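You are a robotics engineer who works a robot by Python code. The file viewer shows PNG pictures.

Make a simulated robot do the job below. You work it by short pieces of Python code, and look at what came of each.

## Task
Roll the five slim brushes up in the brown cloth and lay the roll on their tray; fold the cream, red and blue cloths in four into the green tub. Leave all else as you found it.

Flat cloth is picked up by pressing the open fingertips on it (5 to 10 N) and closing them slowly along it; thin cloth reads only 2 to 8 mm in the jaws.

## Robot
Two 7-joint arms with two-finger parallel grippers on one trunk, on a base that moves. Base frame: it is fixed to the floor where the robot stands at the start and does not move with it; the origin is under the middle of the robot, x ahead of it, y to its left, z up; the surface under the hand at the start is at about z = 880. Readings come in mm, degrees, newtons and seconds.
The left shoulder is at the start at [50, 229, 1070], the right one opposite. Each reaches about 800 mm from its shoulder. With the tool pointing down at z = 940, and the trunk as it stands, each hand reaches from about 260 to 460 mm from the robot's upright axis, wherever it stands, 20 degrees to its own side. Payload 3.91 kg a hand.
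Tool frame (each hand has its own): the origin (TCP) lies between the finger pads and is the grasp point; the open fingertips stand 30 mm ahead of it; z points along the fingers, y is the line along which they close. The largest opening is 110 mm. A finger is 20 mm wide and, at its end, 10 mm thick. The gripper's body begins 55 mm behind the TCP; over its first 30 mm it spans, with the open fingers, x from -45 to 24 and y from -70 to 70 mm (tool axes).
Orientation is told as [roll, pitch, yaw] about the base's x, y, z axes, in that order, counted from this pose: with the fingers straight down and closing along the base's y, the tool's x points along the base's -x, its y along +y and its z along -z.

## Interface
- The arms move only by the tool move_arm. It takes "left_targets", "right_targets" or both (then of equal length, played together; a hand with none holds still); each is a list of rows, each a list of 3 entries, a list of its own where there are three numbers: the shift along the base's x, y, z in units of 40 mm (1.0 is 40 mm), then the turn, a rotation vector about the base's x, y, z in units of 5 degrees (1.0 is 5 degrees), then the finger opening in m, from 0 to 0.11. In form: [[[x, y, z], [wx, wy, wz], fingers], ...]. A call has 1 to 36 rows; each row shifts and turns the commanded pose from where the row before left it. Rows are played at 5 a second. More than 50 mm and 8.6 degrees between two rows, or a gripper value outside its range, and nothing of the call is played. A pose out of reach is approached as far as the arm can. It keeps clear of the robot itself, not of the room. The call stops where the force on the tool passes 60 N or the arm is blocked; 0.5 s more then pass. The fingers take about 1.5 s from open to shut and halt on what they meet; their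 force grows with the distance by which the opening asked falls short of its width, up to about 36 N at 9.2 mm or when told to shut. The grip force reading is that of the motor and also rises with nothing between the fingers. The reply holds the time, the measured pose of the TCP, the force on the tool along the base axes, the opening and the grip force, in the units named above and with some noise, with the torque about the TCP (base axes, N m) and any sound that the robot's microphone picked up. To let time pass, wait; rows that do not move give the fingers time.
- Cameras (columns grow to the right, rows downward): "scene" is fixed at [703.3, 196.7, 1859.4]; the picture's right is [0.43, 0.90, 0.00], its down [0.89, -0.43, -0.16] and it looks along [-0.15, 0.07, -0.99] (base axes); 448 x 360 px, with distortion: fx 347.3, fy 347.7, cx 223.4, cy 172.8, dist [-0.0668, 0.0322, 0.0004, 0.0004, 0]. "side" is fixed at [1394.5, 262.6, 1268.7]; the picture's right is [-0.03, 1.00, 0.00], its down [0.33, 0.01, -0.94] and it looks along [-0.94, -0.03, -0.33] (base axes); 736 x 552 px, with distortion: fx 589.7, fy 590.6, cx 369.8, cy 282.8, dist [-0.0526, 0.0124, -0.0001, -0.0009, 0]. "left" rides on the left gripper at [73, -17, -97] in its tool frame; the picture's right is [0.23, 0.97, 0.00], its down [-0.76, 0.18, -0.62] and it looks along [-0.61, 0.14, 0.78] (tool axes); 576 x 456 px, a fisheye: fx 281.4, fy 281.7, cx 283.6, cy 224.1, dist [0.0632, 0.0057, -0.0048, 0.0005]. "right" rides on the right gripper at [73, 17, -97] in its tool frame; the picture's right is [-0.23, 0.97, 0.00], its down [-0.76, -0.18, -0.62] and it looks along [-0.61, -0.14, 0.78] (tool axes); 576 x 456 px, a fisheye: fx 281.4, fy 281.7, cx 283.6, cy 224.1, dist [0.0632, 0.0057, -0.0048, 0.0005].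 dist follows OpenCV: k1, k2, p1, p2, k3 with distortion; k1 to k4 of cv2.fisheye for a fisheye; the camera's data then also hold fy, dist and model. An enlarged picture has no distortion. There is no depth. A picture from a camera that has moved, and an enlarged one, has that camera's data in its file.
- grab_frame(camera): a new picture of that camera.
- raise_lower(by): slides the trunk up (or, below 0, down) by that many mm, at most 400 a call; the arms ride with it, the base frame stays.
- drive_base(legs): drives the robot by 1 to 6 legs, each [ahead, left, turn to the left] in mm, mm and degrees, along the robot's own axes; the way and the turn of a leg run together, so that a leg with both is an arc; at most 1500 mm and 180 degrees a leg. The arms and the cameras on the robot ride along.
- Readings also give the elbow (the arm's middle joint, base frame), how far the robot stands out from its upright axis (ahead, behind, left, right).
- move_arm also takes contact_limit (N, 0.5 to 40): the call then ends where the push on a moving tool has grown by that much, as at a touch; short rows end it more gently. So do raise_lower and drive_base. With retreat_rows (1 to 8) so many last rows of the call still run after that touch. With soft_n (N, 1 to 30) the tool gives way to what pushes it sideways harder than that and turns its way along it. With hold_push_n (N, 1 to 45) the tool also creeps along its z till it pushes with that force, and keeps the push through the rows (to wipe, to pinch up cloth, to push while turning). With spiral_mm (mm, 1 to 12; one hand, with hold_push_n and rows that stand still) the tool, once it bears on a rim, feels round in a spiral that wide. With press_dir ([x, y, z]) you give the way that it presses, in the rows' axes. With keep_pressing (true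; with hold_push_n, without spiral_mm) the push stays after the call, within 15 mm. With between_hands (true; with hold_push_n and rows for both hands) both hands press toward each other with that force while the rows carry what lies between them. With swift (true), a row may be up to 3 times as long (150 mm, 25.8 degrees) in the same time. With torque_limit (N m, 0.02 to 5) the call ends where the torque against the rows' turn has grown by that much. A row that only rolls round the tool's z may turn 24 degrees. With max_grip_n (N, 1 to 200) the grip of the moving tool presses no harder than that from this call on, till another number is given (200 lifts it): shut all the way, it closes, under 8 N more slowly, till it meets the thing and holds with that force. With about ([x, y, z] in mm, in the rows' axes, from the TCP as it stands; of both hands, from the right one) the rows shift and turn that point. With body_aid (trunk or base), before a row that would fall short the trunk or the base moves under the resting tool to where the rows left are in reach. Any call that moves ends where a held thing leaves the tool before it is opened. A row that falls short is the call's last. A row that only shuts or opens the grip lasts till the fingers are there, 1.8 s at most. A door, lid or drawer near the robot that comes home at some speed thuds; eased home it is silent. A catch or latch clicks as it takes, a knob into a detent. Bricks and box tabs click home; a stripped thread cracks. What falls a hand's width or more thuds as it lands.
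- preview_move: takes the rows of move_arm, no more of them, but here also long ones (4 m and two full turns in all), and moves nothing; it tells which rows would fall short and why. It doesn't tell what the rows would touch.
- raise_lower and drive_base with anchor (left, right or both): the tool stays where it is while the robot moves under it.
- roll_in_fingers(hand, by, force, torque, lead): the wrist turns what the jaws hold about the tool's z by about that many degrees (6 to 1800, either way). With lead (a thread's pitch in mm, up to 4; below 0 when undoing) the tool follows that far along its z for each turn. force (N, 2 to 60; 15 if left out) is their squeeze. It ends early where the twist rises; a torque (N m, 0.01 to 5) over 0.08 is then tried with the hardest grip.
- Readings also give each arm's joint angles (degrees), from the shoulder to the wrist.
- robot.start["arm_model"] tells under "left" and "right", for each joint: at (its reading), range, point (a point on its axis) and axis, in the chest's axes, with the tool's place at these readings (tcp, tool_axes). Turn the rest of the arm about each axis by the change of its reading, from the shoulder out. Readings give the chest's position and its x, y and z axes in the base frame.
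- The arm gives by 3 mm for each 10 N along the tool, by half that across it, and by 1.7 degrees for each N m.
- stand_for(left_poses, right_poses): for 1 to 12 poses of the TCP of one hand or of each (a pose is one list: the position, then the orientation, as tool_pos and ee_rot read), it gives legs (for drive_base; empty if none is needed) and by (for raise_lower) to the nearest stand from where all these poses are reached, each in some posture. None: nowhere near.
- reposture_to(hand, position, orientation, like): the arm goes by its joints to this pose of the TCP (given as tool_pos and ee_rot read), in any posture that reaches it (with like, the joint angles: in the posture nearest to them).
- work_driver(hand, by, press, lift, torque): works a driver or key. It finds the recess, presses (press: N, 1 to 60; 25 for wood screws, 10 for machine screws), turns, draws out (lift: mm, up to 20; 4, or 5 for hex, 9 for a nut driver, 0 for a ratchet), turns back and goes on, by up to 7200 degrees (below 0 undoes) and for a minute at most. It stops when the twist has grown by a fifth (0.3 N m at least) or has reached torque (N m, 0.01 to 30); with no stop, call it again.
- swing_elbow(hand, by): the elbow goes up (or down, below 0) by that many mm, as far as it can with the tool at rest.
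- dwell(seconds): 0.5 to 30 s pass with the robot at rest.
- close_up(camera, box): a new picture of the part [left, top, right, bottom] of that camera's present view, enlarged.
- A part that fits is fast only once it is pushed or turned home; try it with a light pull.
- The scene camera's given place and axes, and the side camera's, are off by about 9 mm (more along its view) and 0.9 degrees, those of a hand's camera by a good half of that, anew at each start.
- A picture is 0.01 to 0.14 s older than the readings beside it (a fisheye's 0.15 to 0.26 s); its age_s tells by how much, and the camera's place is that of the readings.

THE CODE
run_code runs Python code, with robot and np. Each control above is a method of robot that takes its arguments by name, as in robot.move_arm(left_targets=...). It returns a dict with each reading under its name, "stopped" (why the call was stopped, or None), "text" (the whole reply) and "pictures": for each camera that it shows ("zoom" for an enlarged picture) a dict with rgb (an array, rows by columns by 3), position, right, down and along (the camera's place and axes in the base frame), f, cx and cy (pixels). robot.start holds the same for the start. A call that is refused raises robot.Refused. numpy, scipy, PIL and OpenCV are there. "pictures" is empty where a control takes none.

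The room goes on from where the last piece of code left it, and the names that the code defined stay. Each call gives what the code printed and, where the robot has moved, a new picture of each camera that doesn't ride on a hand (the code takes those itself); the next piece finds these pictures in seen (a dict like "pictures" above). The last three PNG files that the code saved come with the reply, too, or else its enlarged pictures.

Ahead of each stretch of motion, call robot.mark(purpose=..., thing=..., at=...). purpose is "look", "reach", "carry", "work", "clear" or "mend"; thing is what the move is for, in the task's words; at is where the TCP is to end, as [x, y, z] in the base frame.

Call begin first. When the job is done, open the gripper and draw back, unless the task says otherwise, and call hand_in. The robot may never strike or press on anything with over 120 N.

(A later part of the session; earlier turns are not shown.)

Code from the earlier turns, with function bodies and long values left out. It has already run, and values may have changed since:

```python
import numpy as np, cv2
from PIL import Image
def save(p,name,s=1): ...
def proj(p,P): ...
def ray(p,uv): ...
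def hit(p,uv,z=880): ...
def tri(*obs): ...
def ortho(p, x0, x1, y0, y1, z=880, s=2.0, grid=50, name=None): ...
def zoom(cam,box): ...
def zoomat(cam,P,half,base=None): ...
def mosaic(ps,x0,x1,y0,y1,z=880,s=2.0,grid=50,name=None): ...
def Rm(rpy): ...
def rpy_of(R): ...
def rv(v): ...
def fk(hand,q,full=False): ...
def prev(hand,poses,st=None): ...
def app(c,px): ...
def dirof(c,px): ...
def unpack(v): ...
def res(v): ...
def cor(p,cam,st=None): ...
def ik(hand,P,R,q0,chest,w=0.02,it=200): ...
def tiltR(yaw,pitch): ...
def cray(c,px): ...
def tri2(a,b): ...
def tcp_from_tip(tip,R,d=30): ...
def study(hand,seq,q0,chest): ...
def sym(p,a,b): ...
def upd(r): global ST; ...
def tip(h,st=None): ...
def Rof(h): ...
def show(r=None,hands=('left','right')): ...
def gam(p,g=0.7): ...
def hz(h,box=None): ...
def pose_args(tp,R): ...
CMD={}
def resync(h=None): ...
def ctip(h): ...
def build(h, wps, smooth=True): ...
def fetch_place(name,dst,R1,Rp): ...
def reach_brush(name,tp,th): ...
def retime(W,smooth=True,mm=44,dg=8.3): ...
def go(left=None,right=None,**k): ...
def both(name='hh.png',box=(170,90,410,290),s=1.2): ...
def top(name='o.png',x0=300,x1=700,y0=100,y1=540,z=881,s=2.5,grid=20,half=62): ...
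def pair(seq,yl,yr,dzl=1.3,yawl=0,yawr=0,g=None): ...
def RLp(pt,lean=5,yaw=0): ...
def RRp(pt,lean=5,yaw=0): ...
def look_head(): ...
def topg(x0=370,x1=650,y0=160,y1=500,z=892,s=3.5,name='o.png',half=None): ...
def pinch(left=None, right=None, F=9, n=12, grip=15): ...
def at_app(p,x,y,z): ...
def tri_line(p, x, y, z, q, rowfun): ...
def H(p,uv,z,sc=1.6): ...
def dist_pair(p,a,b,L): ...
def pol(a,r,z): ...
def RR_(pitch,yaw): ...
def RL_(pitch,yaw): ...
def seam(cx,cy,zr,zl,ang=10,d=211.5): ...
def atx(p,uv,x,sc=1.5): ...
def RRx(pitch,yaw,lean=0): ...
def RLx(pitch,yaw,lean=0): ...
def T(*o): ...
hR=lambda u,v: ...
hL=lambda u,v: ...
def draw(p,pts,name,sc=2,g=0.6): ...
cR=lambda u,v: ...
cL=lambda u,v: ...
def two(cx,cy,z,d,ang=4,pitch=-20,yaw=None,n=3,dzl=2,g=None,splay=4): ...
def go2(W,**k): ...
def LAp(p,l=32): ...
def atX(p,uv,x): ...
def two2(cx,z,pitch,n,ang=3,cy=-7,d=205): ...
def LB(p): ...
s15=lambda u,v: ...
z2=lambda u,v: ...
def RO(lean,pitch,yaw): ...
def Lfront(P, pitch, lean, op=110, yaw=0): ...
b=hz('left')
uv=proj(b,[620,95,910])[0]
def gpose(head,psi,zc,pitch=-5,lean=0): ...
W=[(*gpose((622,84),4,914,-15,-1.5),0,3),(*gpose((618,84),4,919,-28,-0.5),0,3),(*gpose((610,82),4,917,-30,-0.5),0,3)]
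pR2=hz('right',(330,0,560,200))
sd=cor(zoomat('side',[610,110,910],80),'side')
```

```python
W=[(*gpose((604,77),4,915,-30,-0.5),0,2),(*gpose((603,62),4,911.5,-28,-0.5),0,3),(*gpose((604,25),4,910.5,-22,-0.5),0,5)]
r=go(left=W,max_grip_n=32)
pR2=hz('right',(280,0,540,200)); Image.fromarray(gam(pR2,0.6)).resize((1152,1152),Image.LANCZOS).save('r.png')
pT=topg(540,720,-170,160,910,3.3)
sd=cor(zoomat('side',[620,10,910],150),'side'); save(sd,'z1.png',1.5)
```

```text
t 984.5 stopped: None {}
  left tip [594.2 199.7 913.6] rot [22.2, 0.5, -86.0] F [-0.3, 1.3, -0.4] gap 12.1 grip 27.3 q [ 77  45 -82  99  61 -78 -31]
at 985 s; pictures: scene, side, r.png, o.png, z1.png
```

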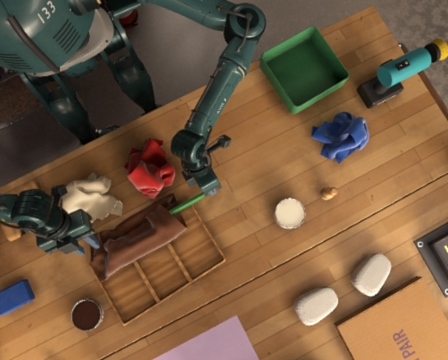

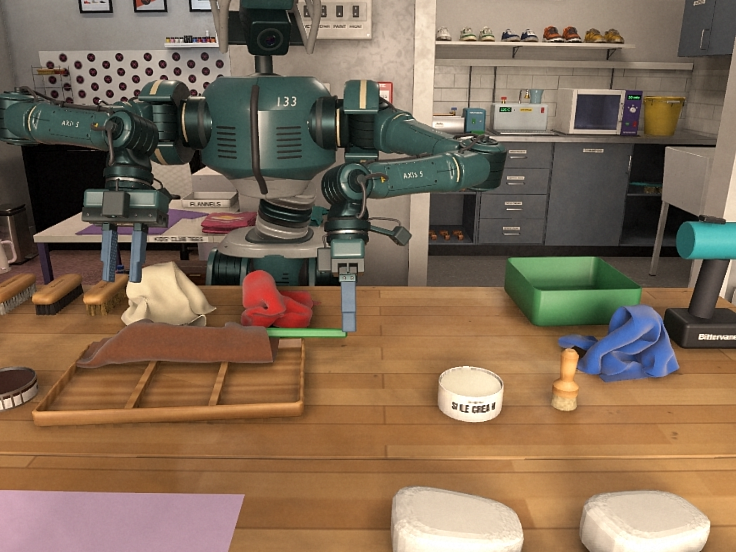

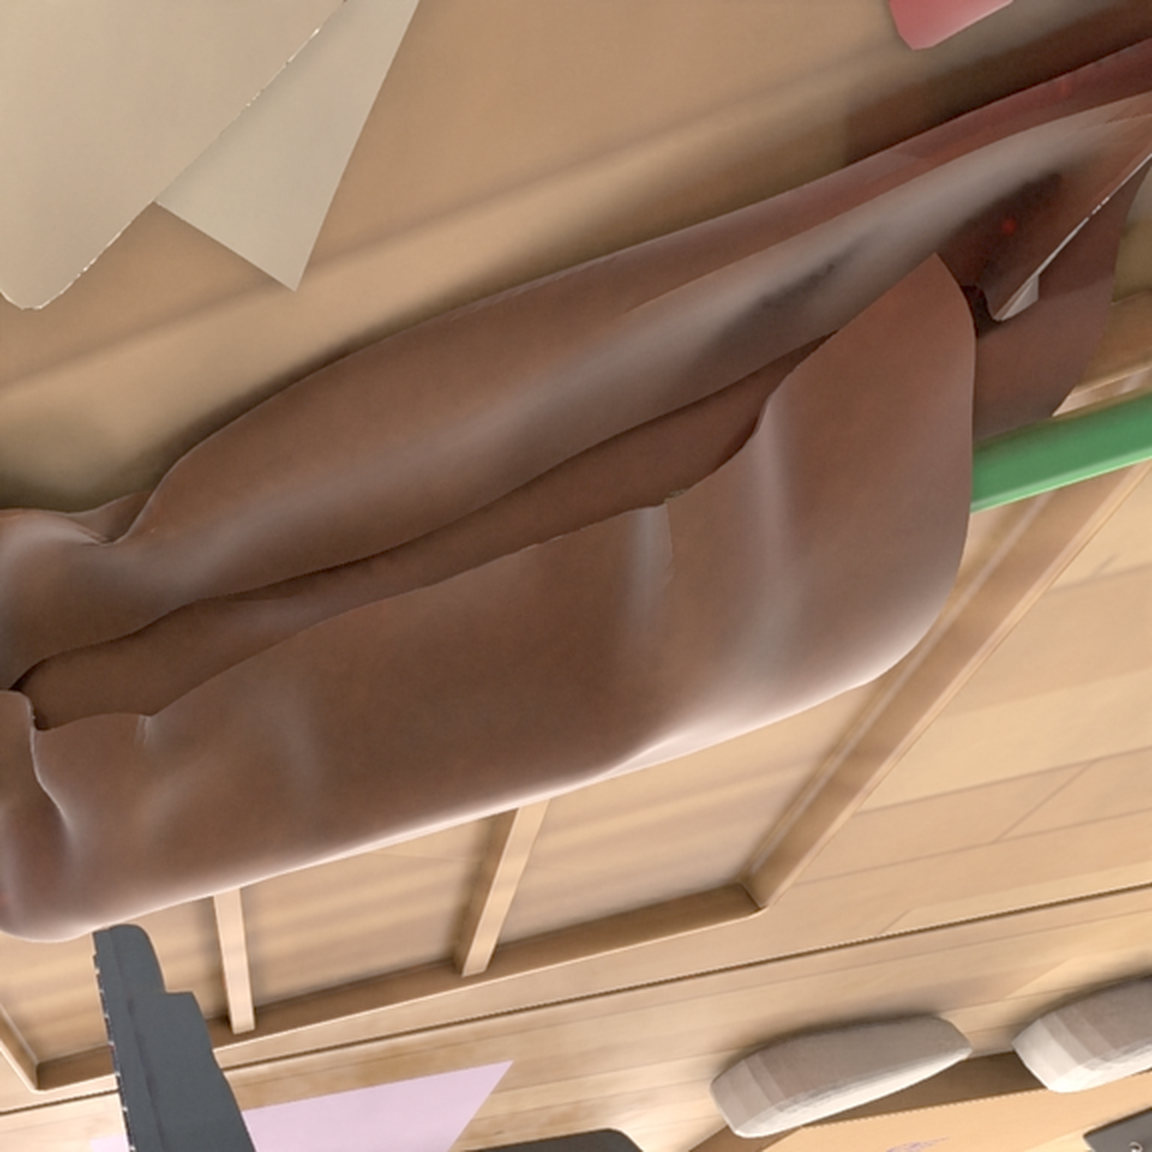

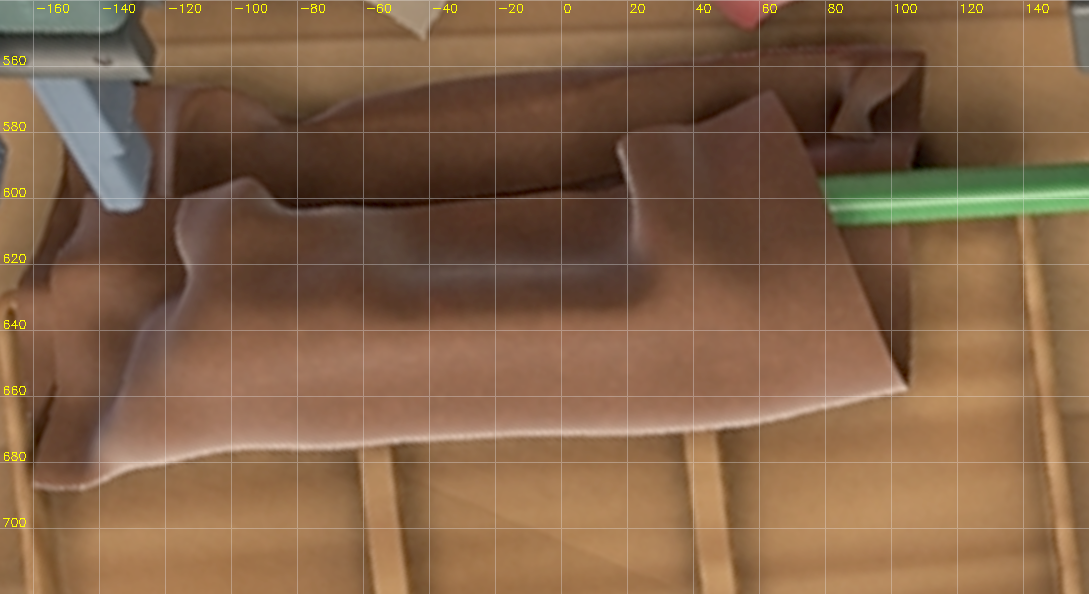

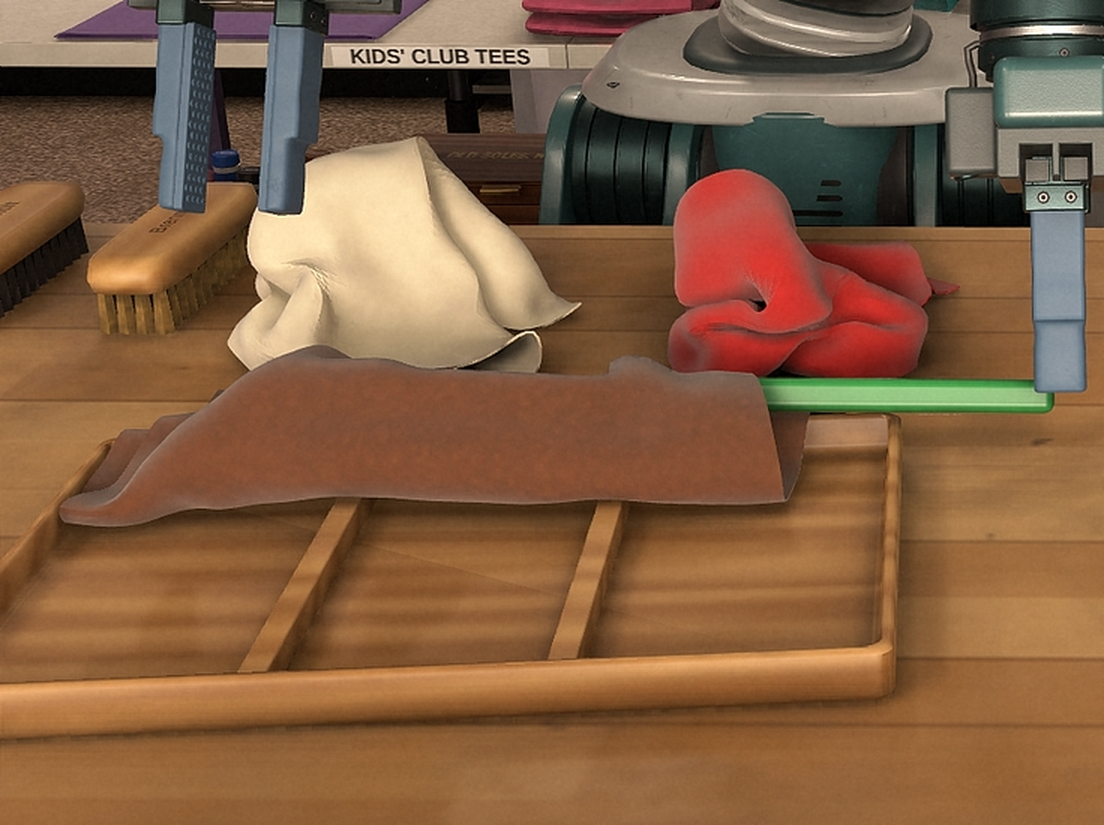

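```python
W=[(*gpose((606,30),4,926,-40,0.5),0,3),(*gpose((608,18),4,920,-42,-1),0,2),(*gpose((610,-8),4,911,-42,-2),0,3),(*gpose((610,-4),4,927,-42,0.5),0,3)]
r=go(left=W,max_grip_n=32)
pR2=hz('right',(250,0,510,200)); Image.fromarray(gam(pR2,0.6)).resize((1152,1152),Image.LANCZOS).save('r.png')
pT=topg(540,720,-170,160,910,3.3)
sd=cor(zoomat('side',[620,10,910],150),'side'); save(sd,'z1.png',1.5)
```

```text
t 987.0 stopped: None {}
  left tip [599.6 170.7 927.1] rot [41.9, -0.1, -86.3] F [-0.3, 0.8, -0.6] gap 12.1 grip 27.2 q [ 74  46 -86 111  37 -74 -14]
at 987 s; pictures: scene, side, r.png, o.png, z1.png
```

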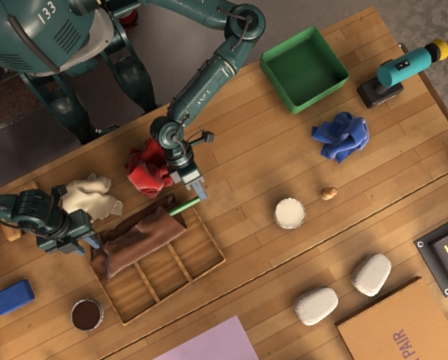

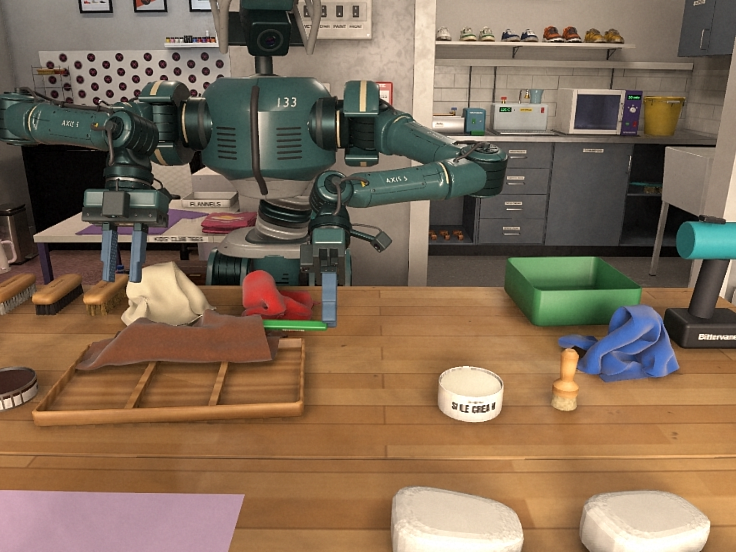

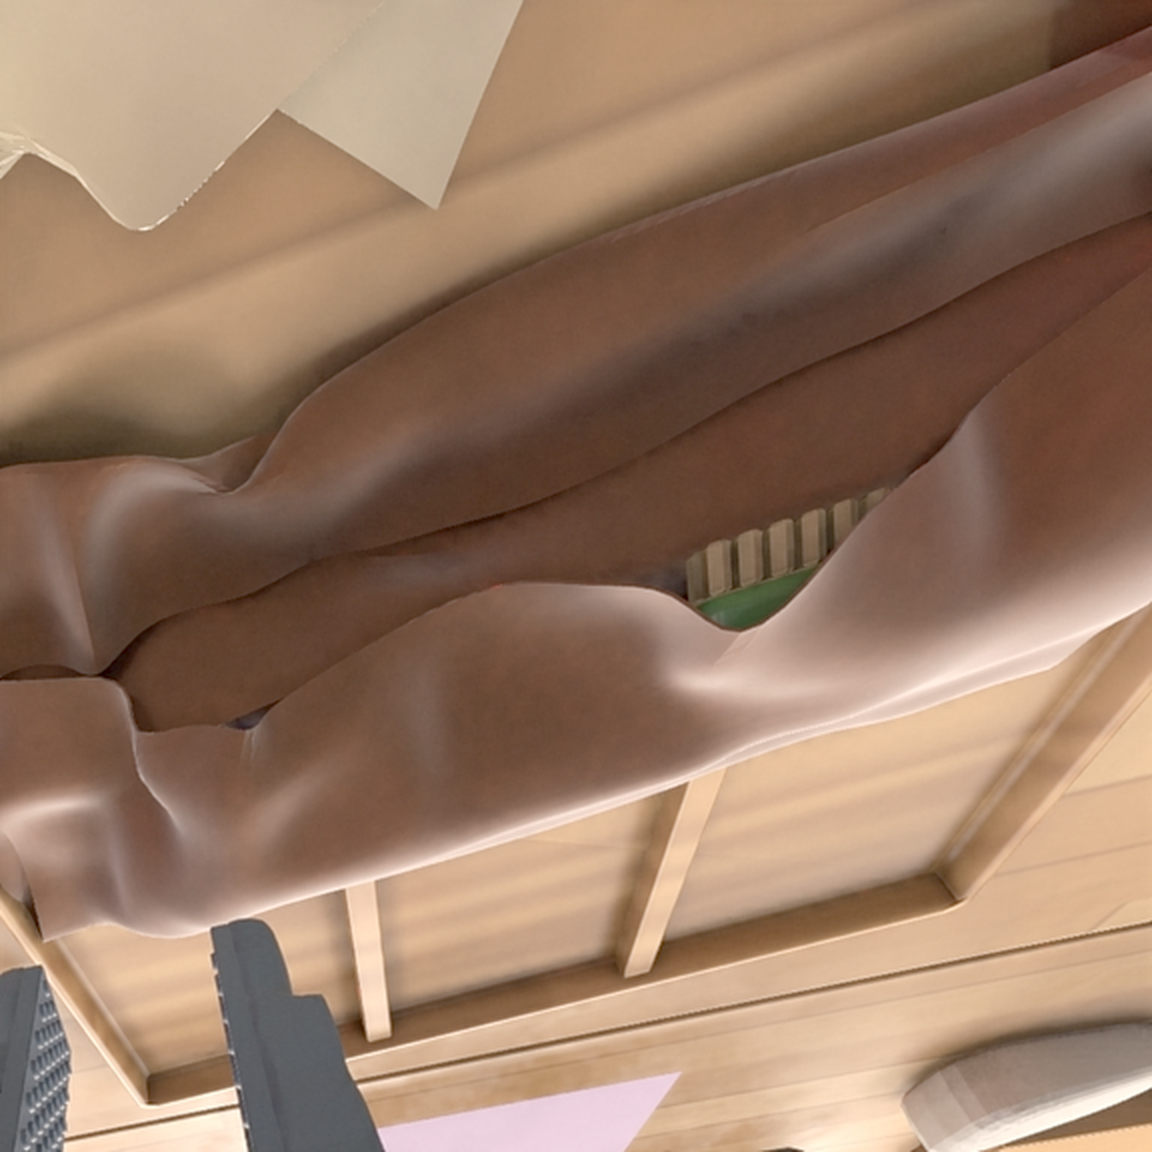

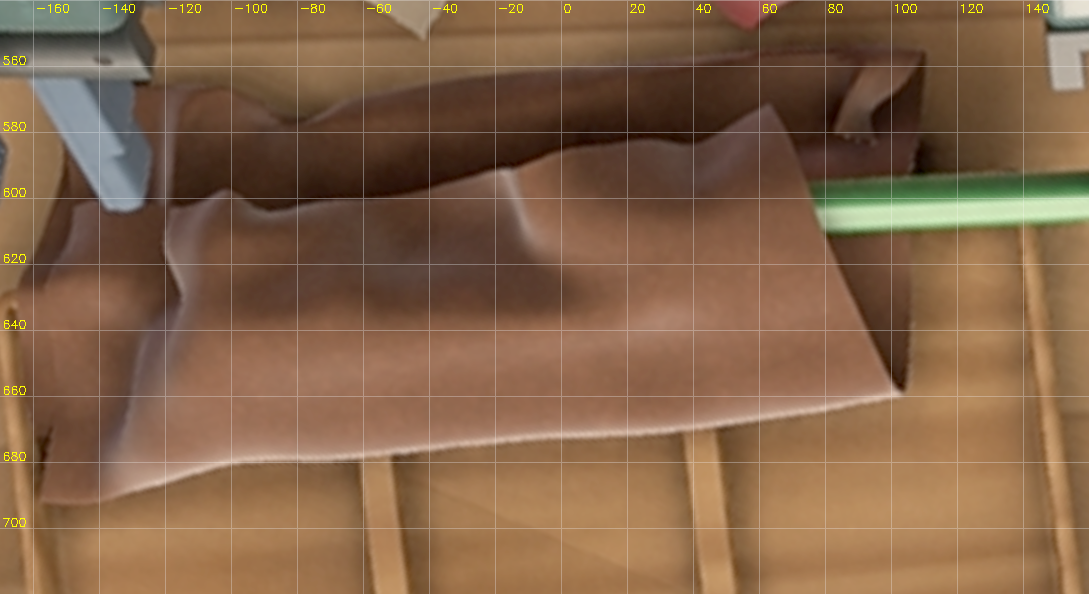

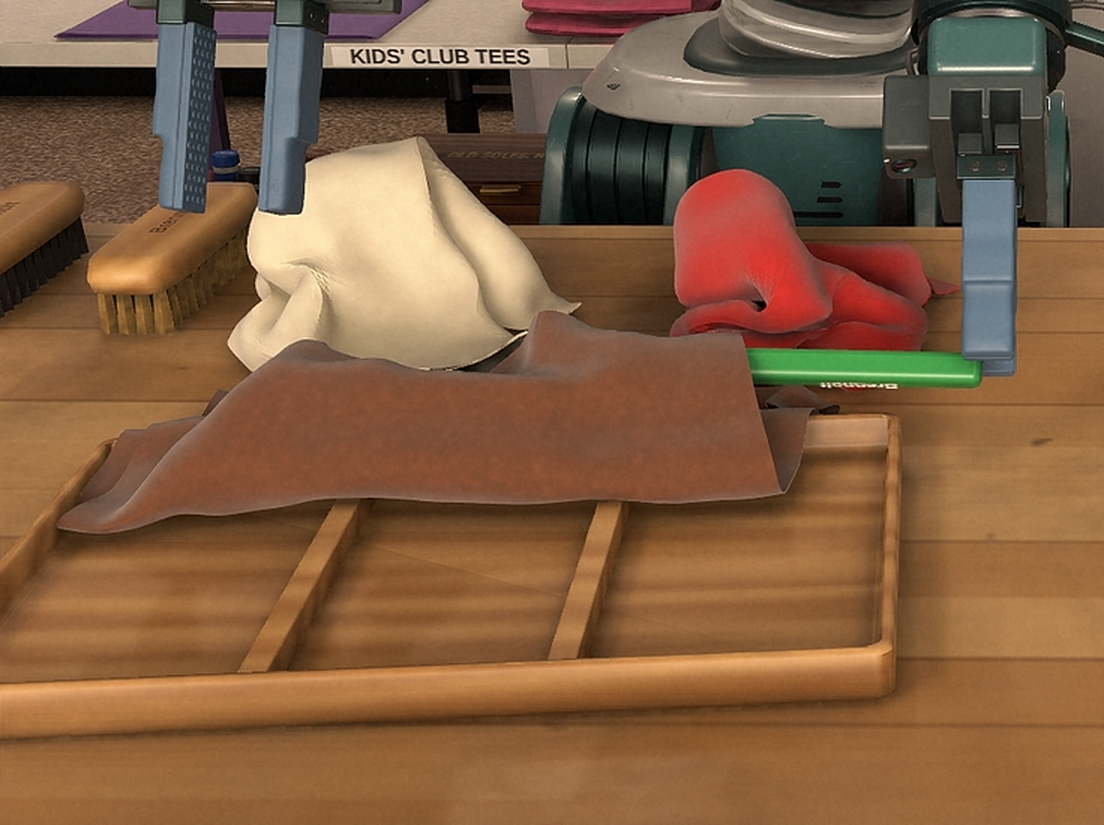

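```python
W=[(*gpose((609,-16),4,920,-42,-1),0,2),(*gpose((609,-40),4,911,-40,-2),0,3),(*gpose((608,-37),4,925,-38,0.5),0,3),
   (*gpose((608,-50),4,918,-34,-1),0,2),(*gpose((609,-70),4,911,-30,-2),0,3),(*gpose((608,-68),4,919,-26,0),0,2),(*gpose((610,-88),4,910,-18,-0.5),0,3)]
r=go(left=W,max_grip_n=32)
pR2=hz('right',(200,0,500,230)); Image.fromarray(gam(pR2,0.6)).resize((1152,1152),Image.LANCZOS).save('r.png')
pT=topg(540,720,-170,160,910,3.3)
pL=hz('left',(170,70,430,330)); Image.fromarray(gam(pL,0.6)).resize((1152,1152),Image.LANCZOS).save('l.png')
```

```text
t 991.8 stopped: None {}
  left tip [599.2  87.2 913.2] rot [18.2, 0.5, -86.2] F [-0.6, 1.1, 2.2] gap 12.1 grip 27.7 q [ 78  26 -82  88  62 -85 -25]
at 992 s; pictures: scene, side, r.png, o.png, l.png
```

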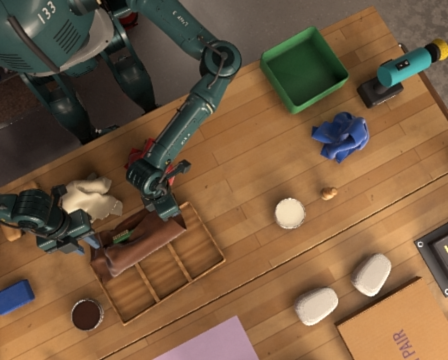

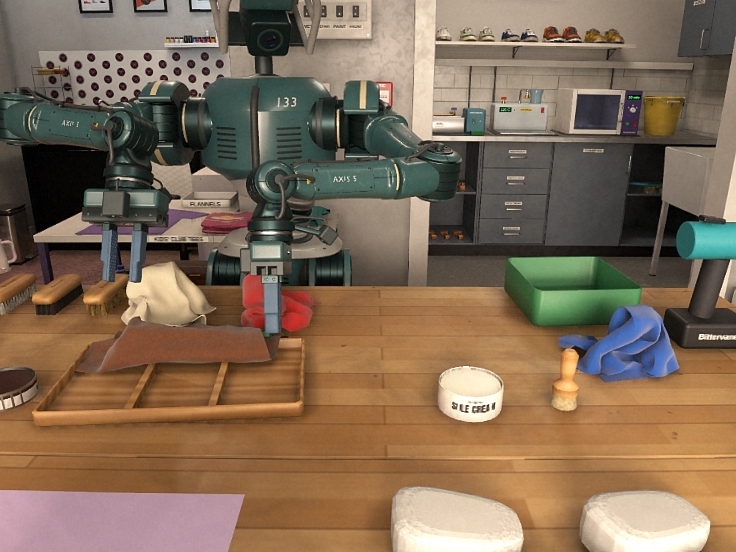

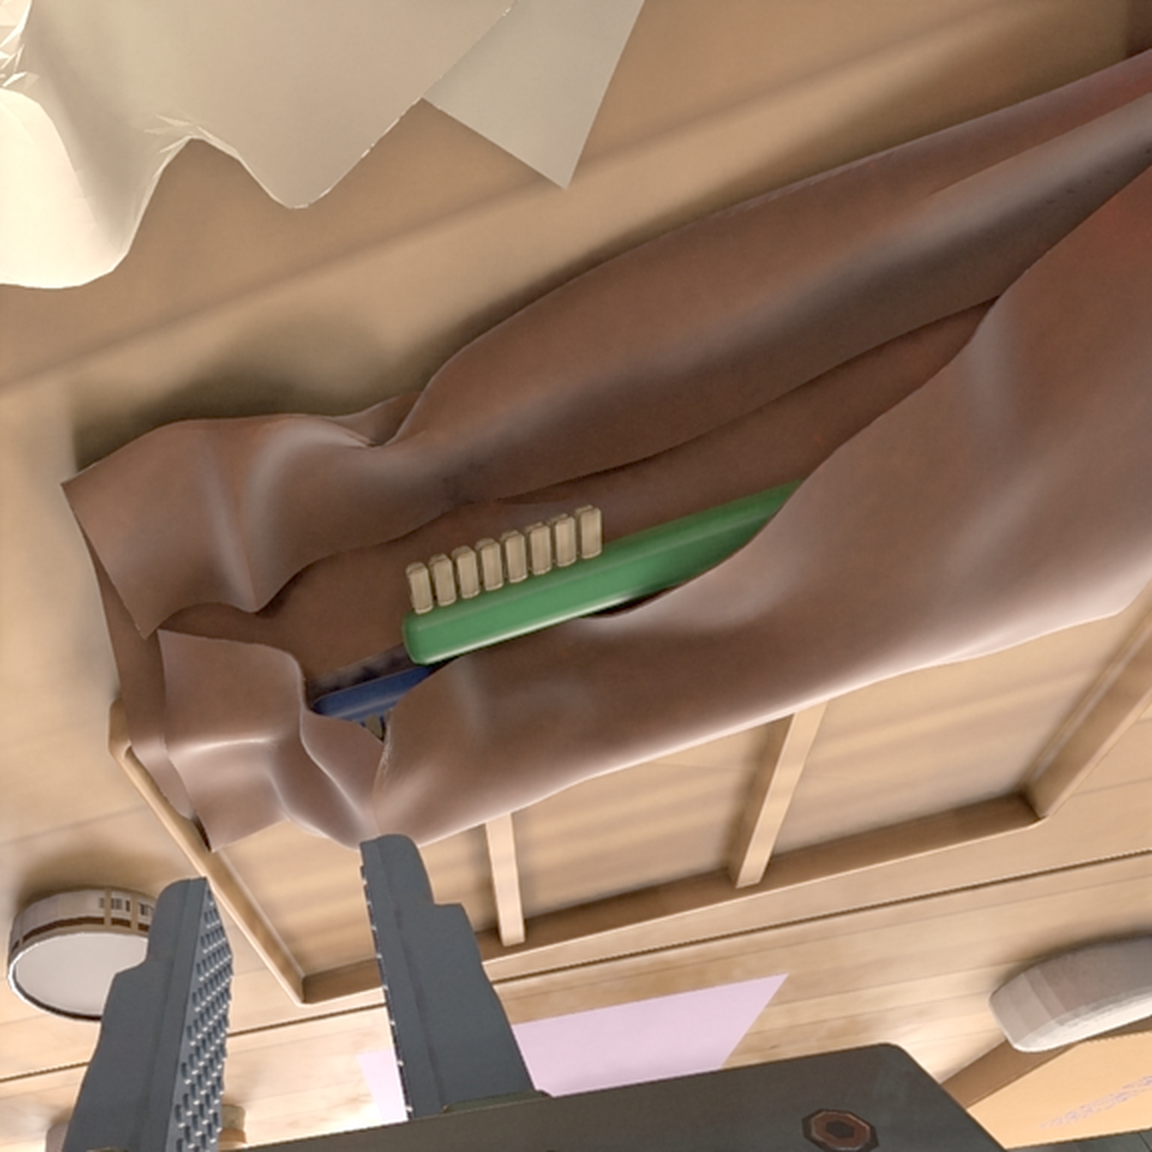

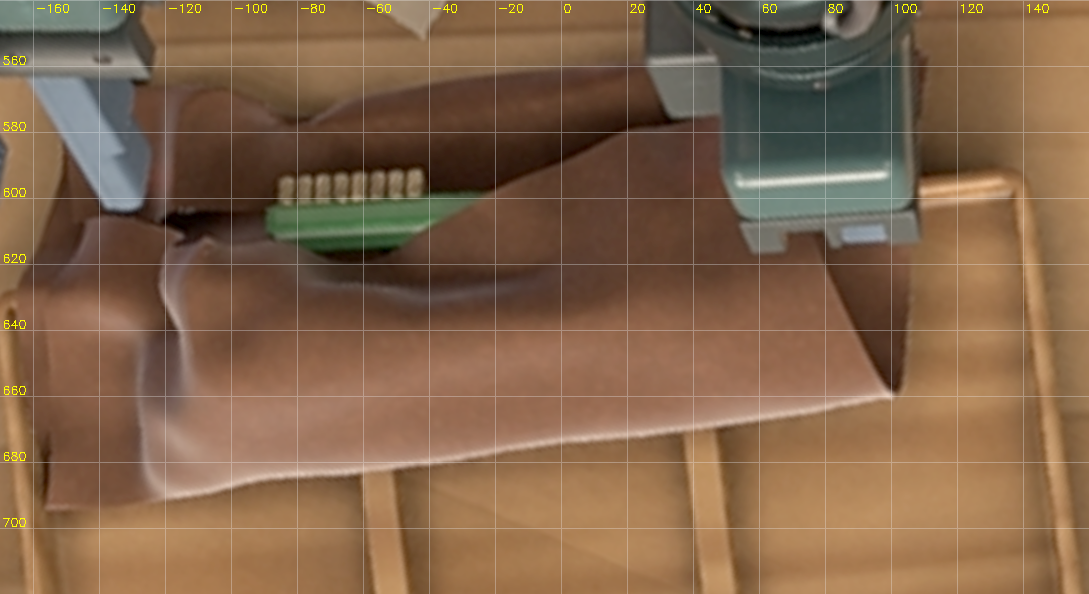

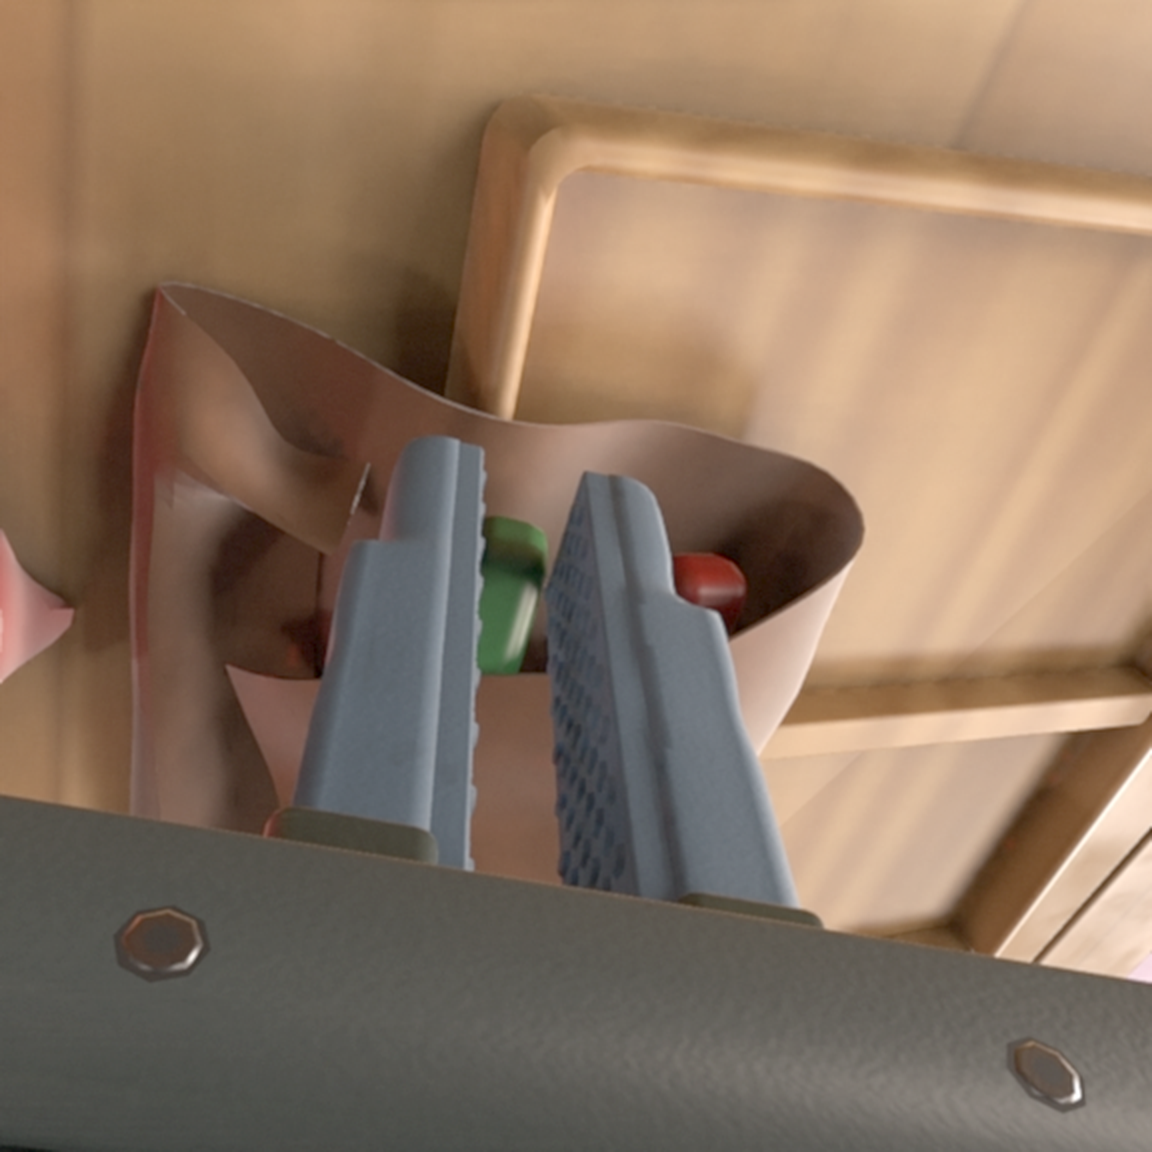

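```python
W=[([603,87,914.5],RLx(-10,5.5,0),0,3),([609,87,914],RLx(-4,7,0),0,3),([616,86,913],RLx(-1,8,0),0,3)]
r=go(left=W,max_grip_n=36)
pR2=hz('right',(200,0,500,230)); Image.fromarray(gam(pR2,0.6)).resize((1152,1152),Image.LANCZOS).save('r.png')
pT=topg(540,720,-170,160,910,3.3)
pL=hz('left',(170,70,430,330)); Image.fromarray(gam(pL,0.6)).resize((1152,1152),Image.LANCZOS).save('l.png')
```

```text
t 994.1 stopped: None {}
  left tip [615.1  86.9 912.5] rot [0.9, 0.0, -82.1] F [-0.9, 1.4, -0.5] gap 12.1 grip 27.3 q [ 79  16 -78  63  76 -93 -37]
at 994 s; pictures: scene, side, r.png, o.png, l.png
```

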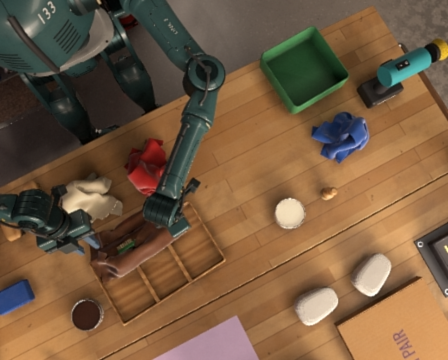

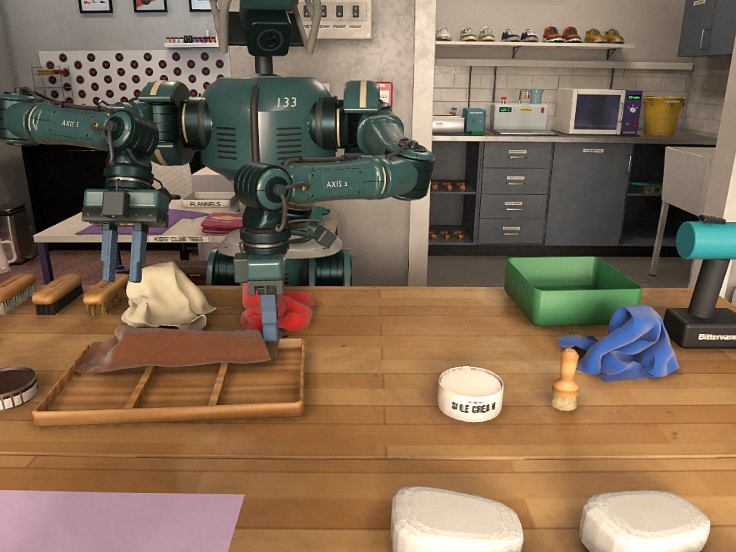

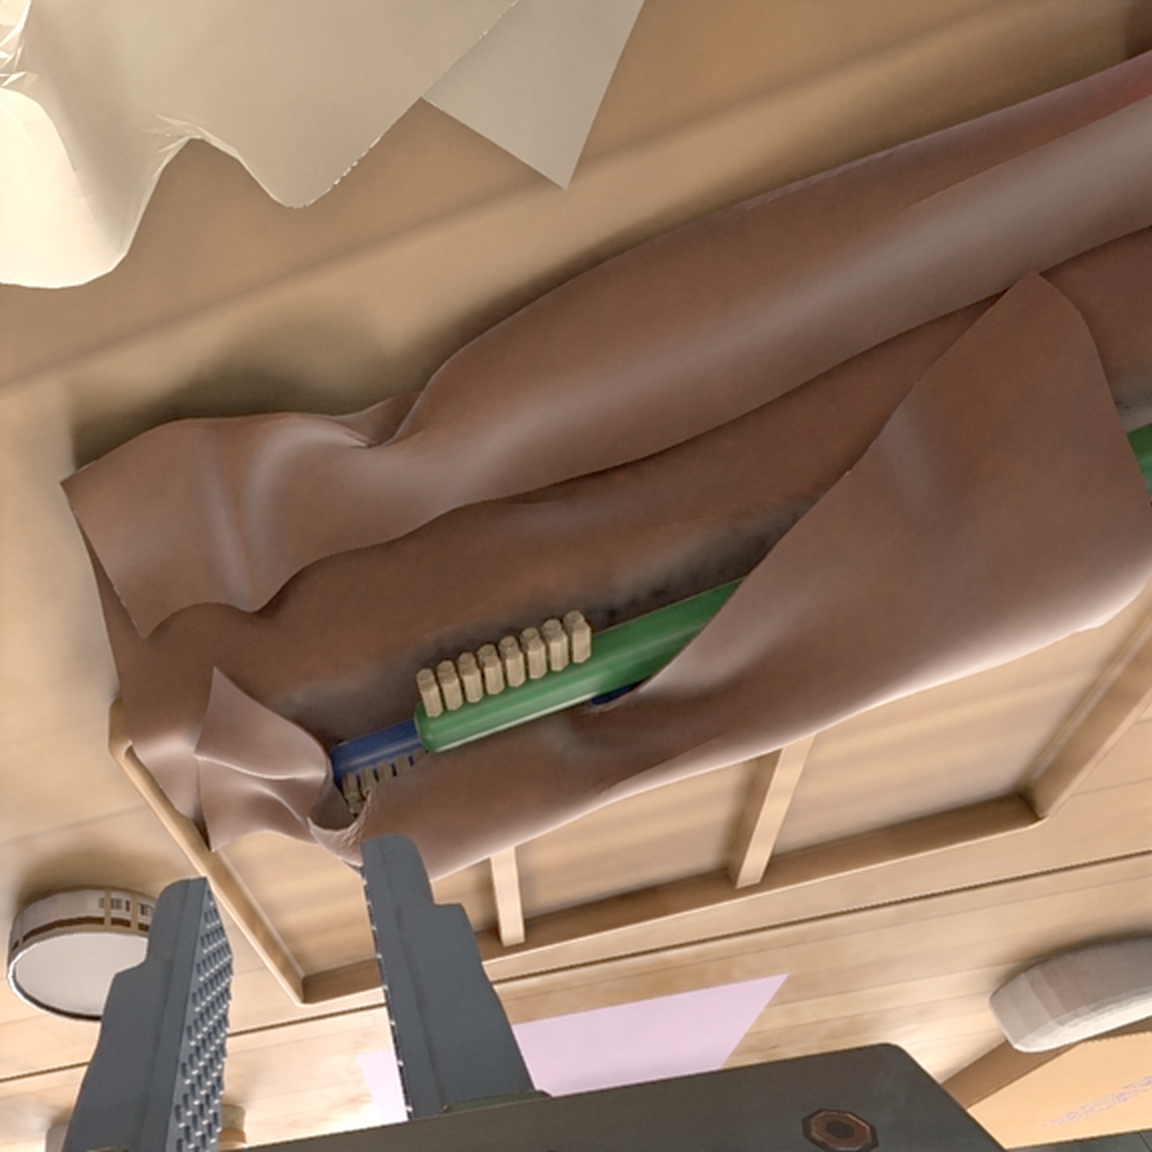

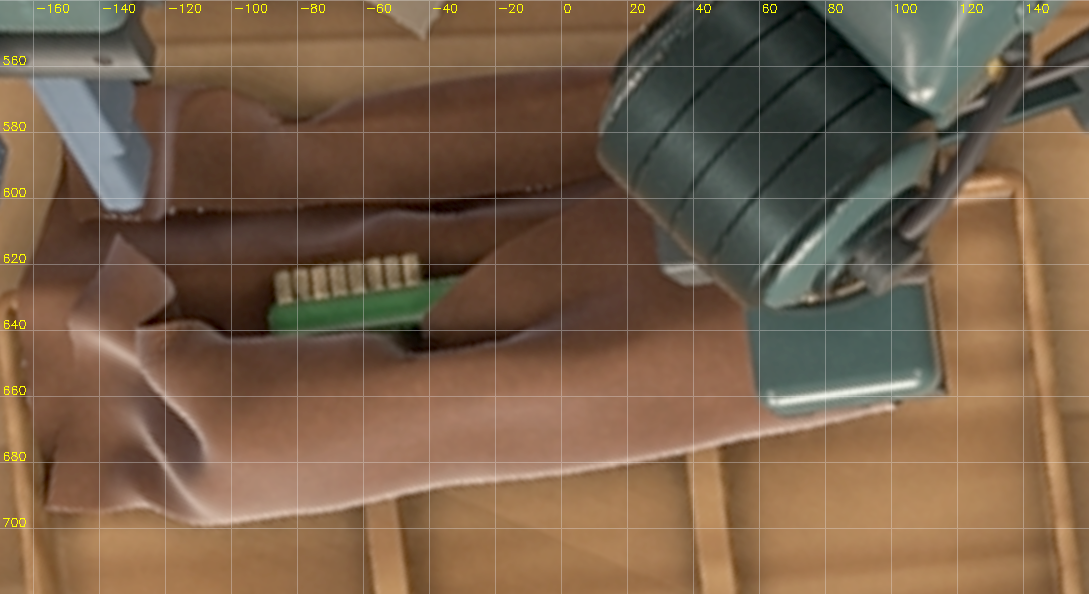

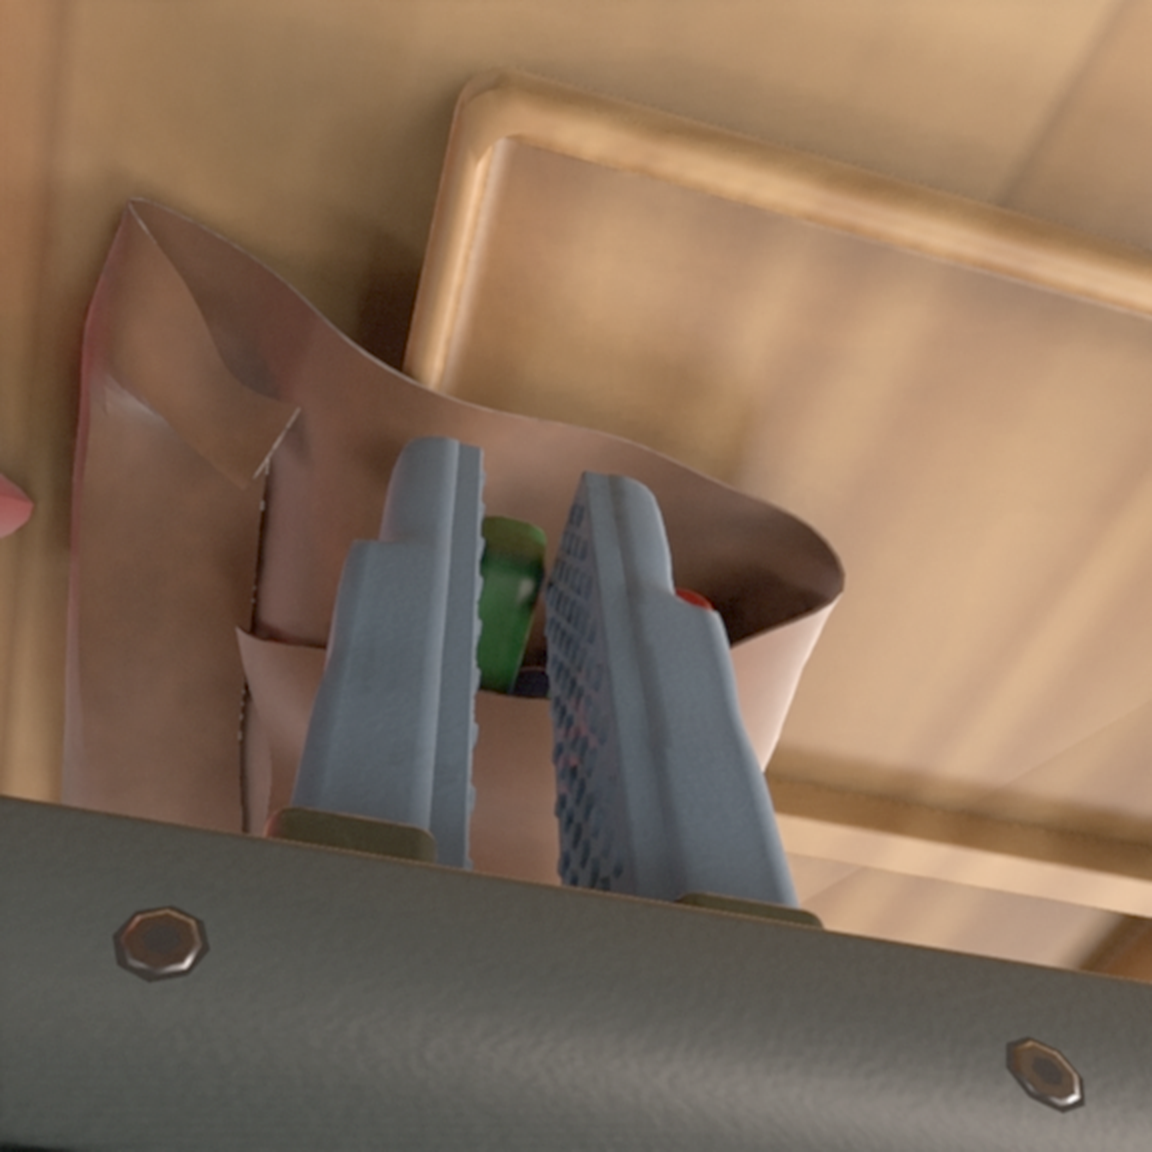

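```python
r=go(left=[([615,87,907],None,0,3)],contact_limit=1.2,smooth=False)
resync('left'); CMD['left'][2]=12
robot.mark(purpose='reach',thing='brown cloth: tail corners',at=[576,88,925])
t0=ctip('left')
go(left=[(None,None,19,2),(t0+[-2,5,22],None,22,3),([595,95,945],RR_(-12,-50),26,4),([578,88,930],RR_(-22,-15),28,5)],right=[([598,-120,935],RR_(-25,3),28,8)],max_grip_n=200)
pR,pL=both(box=(170,70,410,290))
pT=topg(520,720,-170,160,900,3.3)
```

```text
t 995.5 stopped: stopped in row 3 (left hand): the force on the tool changed by as much as was asked; the commanded pose now lies on the row's line, as far along as the tool got {}
  left tip [614.6  87.4 907. ] rot [0.9, 0.0, -82.0] F [-0.3, 1.4, -0.1] gap 12.1 grip 27.4 q [ 79  17 -78  64  76 -92 -37]
t 999.4 stopped: None {}
  left tip [578.5  87.8 930.5] rot [0.1, -22.1, -15.2] F [-0.6, 1.4, -0.3] gap 28.1 grip 0.0 q [ 69  31 -71 100  57 -86  48]
  right tip [ 598.3 -120.7  934.8] rot [-0.1, -24.7, 2.8] F [0.4, -0.6, -0.2] gap 28.7 grip 0.1 q [ 91  33 -98  98  66 -72  68]
at 999 s; pictures: scene, side, hh.png, o.png
```

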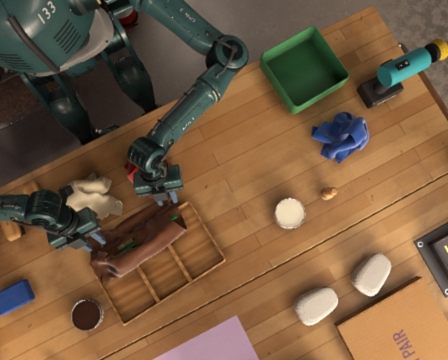

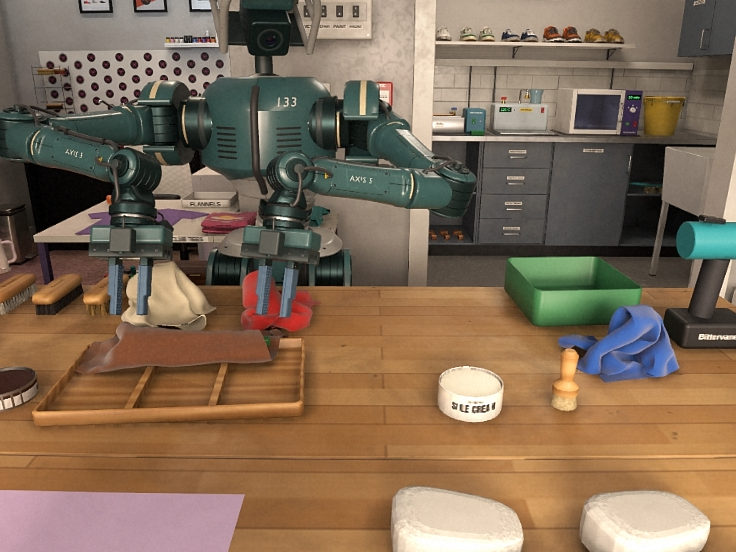

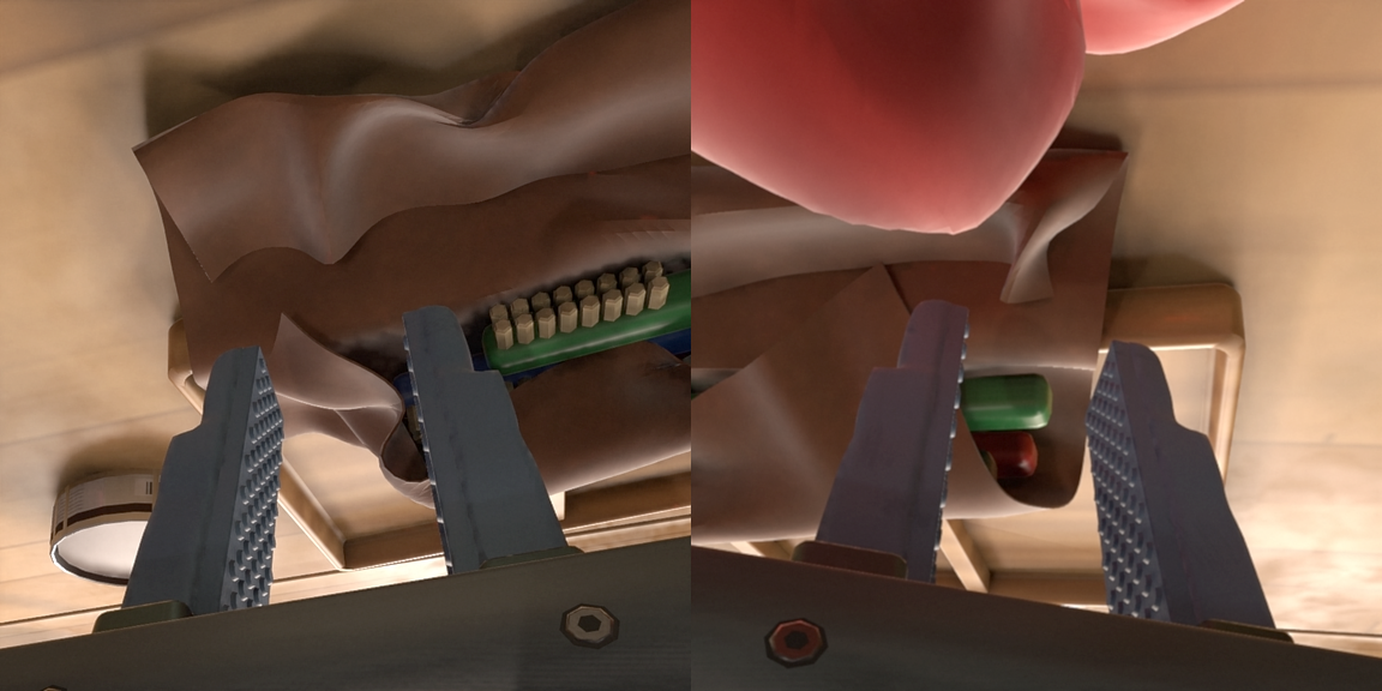

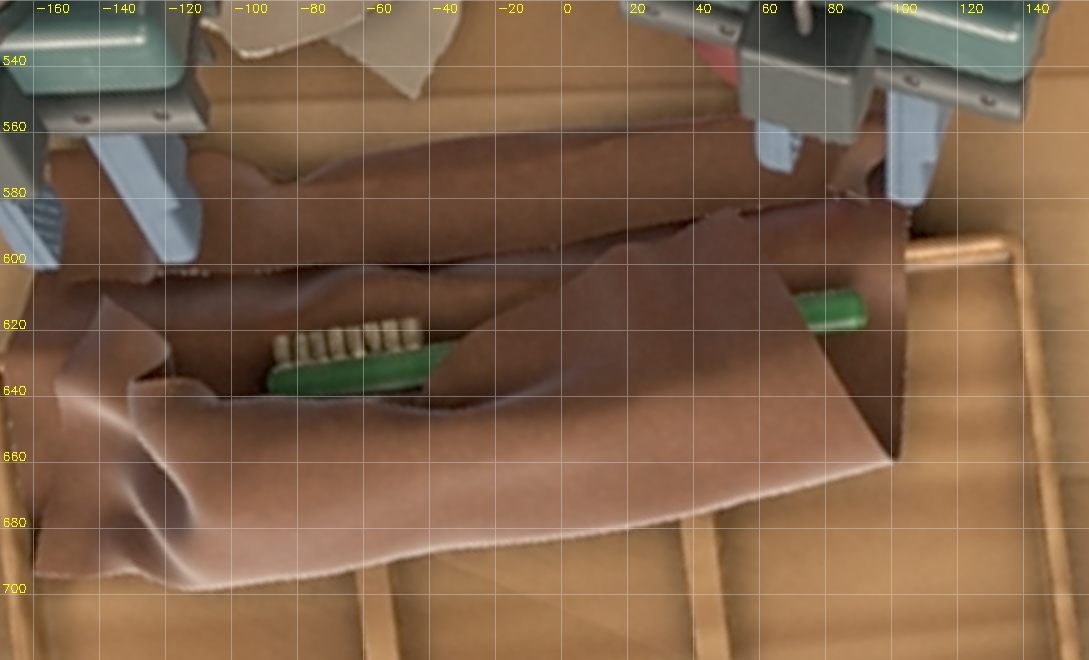

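```python
ot=lambda x,y,z=900:tuple(proj(pT,[x,y,z])[0])
print('R peak',T((pR,hR(330,263)),(pT,ot(603,-125))),'R corner',T((pR,hR(212,282)),(pT,ot(606,-152))))
print('R valley',np.round(hit(pR,hR(275,247),888),1),'edge inner',np.round(hit(pR,hR(400,212),886),1),'ridge back',np.round(hit(pR,hR(322,160),900),1))
print('L peak',T((pL,hL(1003,302)),(pT,ot(579,82))),'L corner',T((pL,hL(1052,297)),(pT,ot(581,92))))
print('L',[np.round(hit(pL,hL(1003,302),z),1) for z in (890,895,900,905)],[np.round(hit(pL,hL(1052,297),z),1) for z in (885,890,895)],'inner edge',np.round(hit(pL,hL(950,261),884),1))
print('R',[np.round(hit(pR,hR(330,263),z),1) for z in (890,895,900,905)])
```

```text
R peak (array([ 601.7, -123.2,  894.6]), [3.5, 3.5]) R corner (array([ 604.8, -153.3,  889.3]), [2.4, 2.4])
R valley [ 597.6 -132.7  888. ] edge inner [ 596.4 -101.1  886. ] ridge back [ 566.2 -117.   900. ]
L peak (array([579.3,  81.6, 903.2]), [0.8, 0.8]) L corner (array([581. ,  92.1, 899.7]), [0.1, 0.1])
L [array([592.9,  78.6, 890. ]), array([587.8,  79.5, 895. ]), array([582.6,  80.3, 900. ]), array([577.5,  81.2, 905. ])] [array([595.8,  91. , 885. ]), array([590.8,  91.4, 890. ]), array([585.7,  91.8, 895. ])] inner edge [584.8  65.  884. ]
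R [array([ 604.5, -120.1,  890. ]), array([ 599.4, -119.9,  895. ]), array([ 594.2, -119.6,  900. ]), array([ 589.1, -119.4,  905. ])]
at 999 s; pictures: none, as the robot has not moved
```

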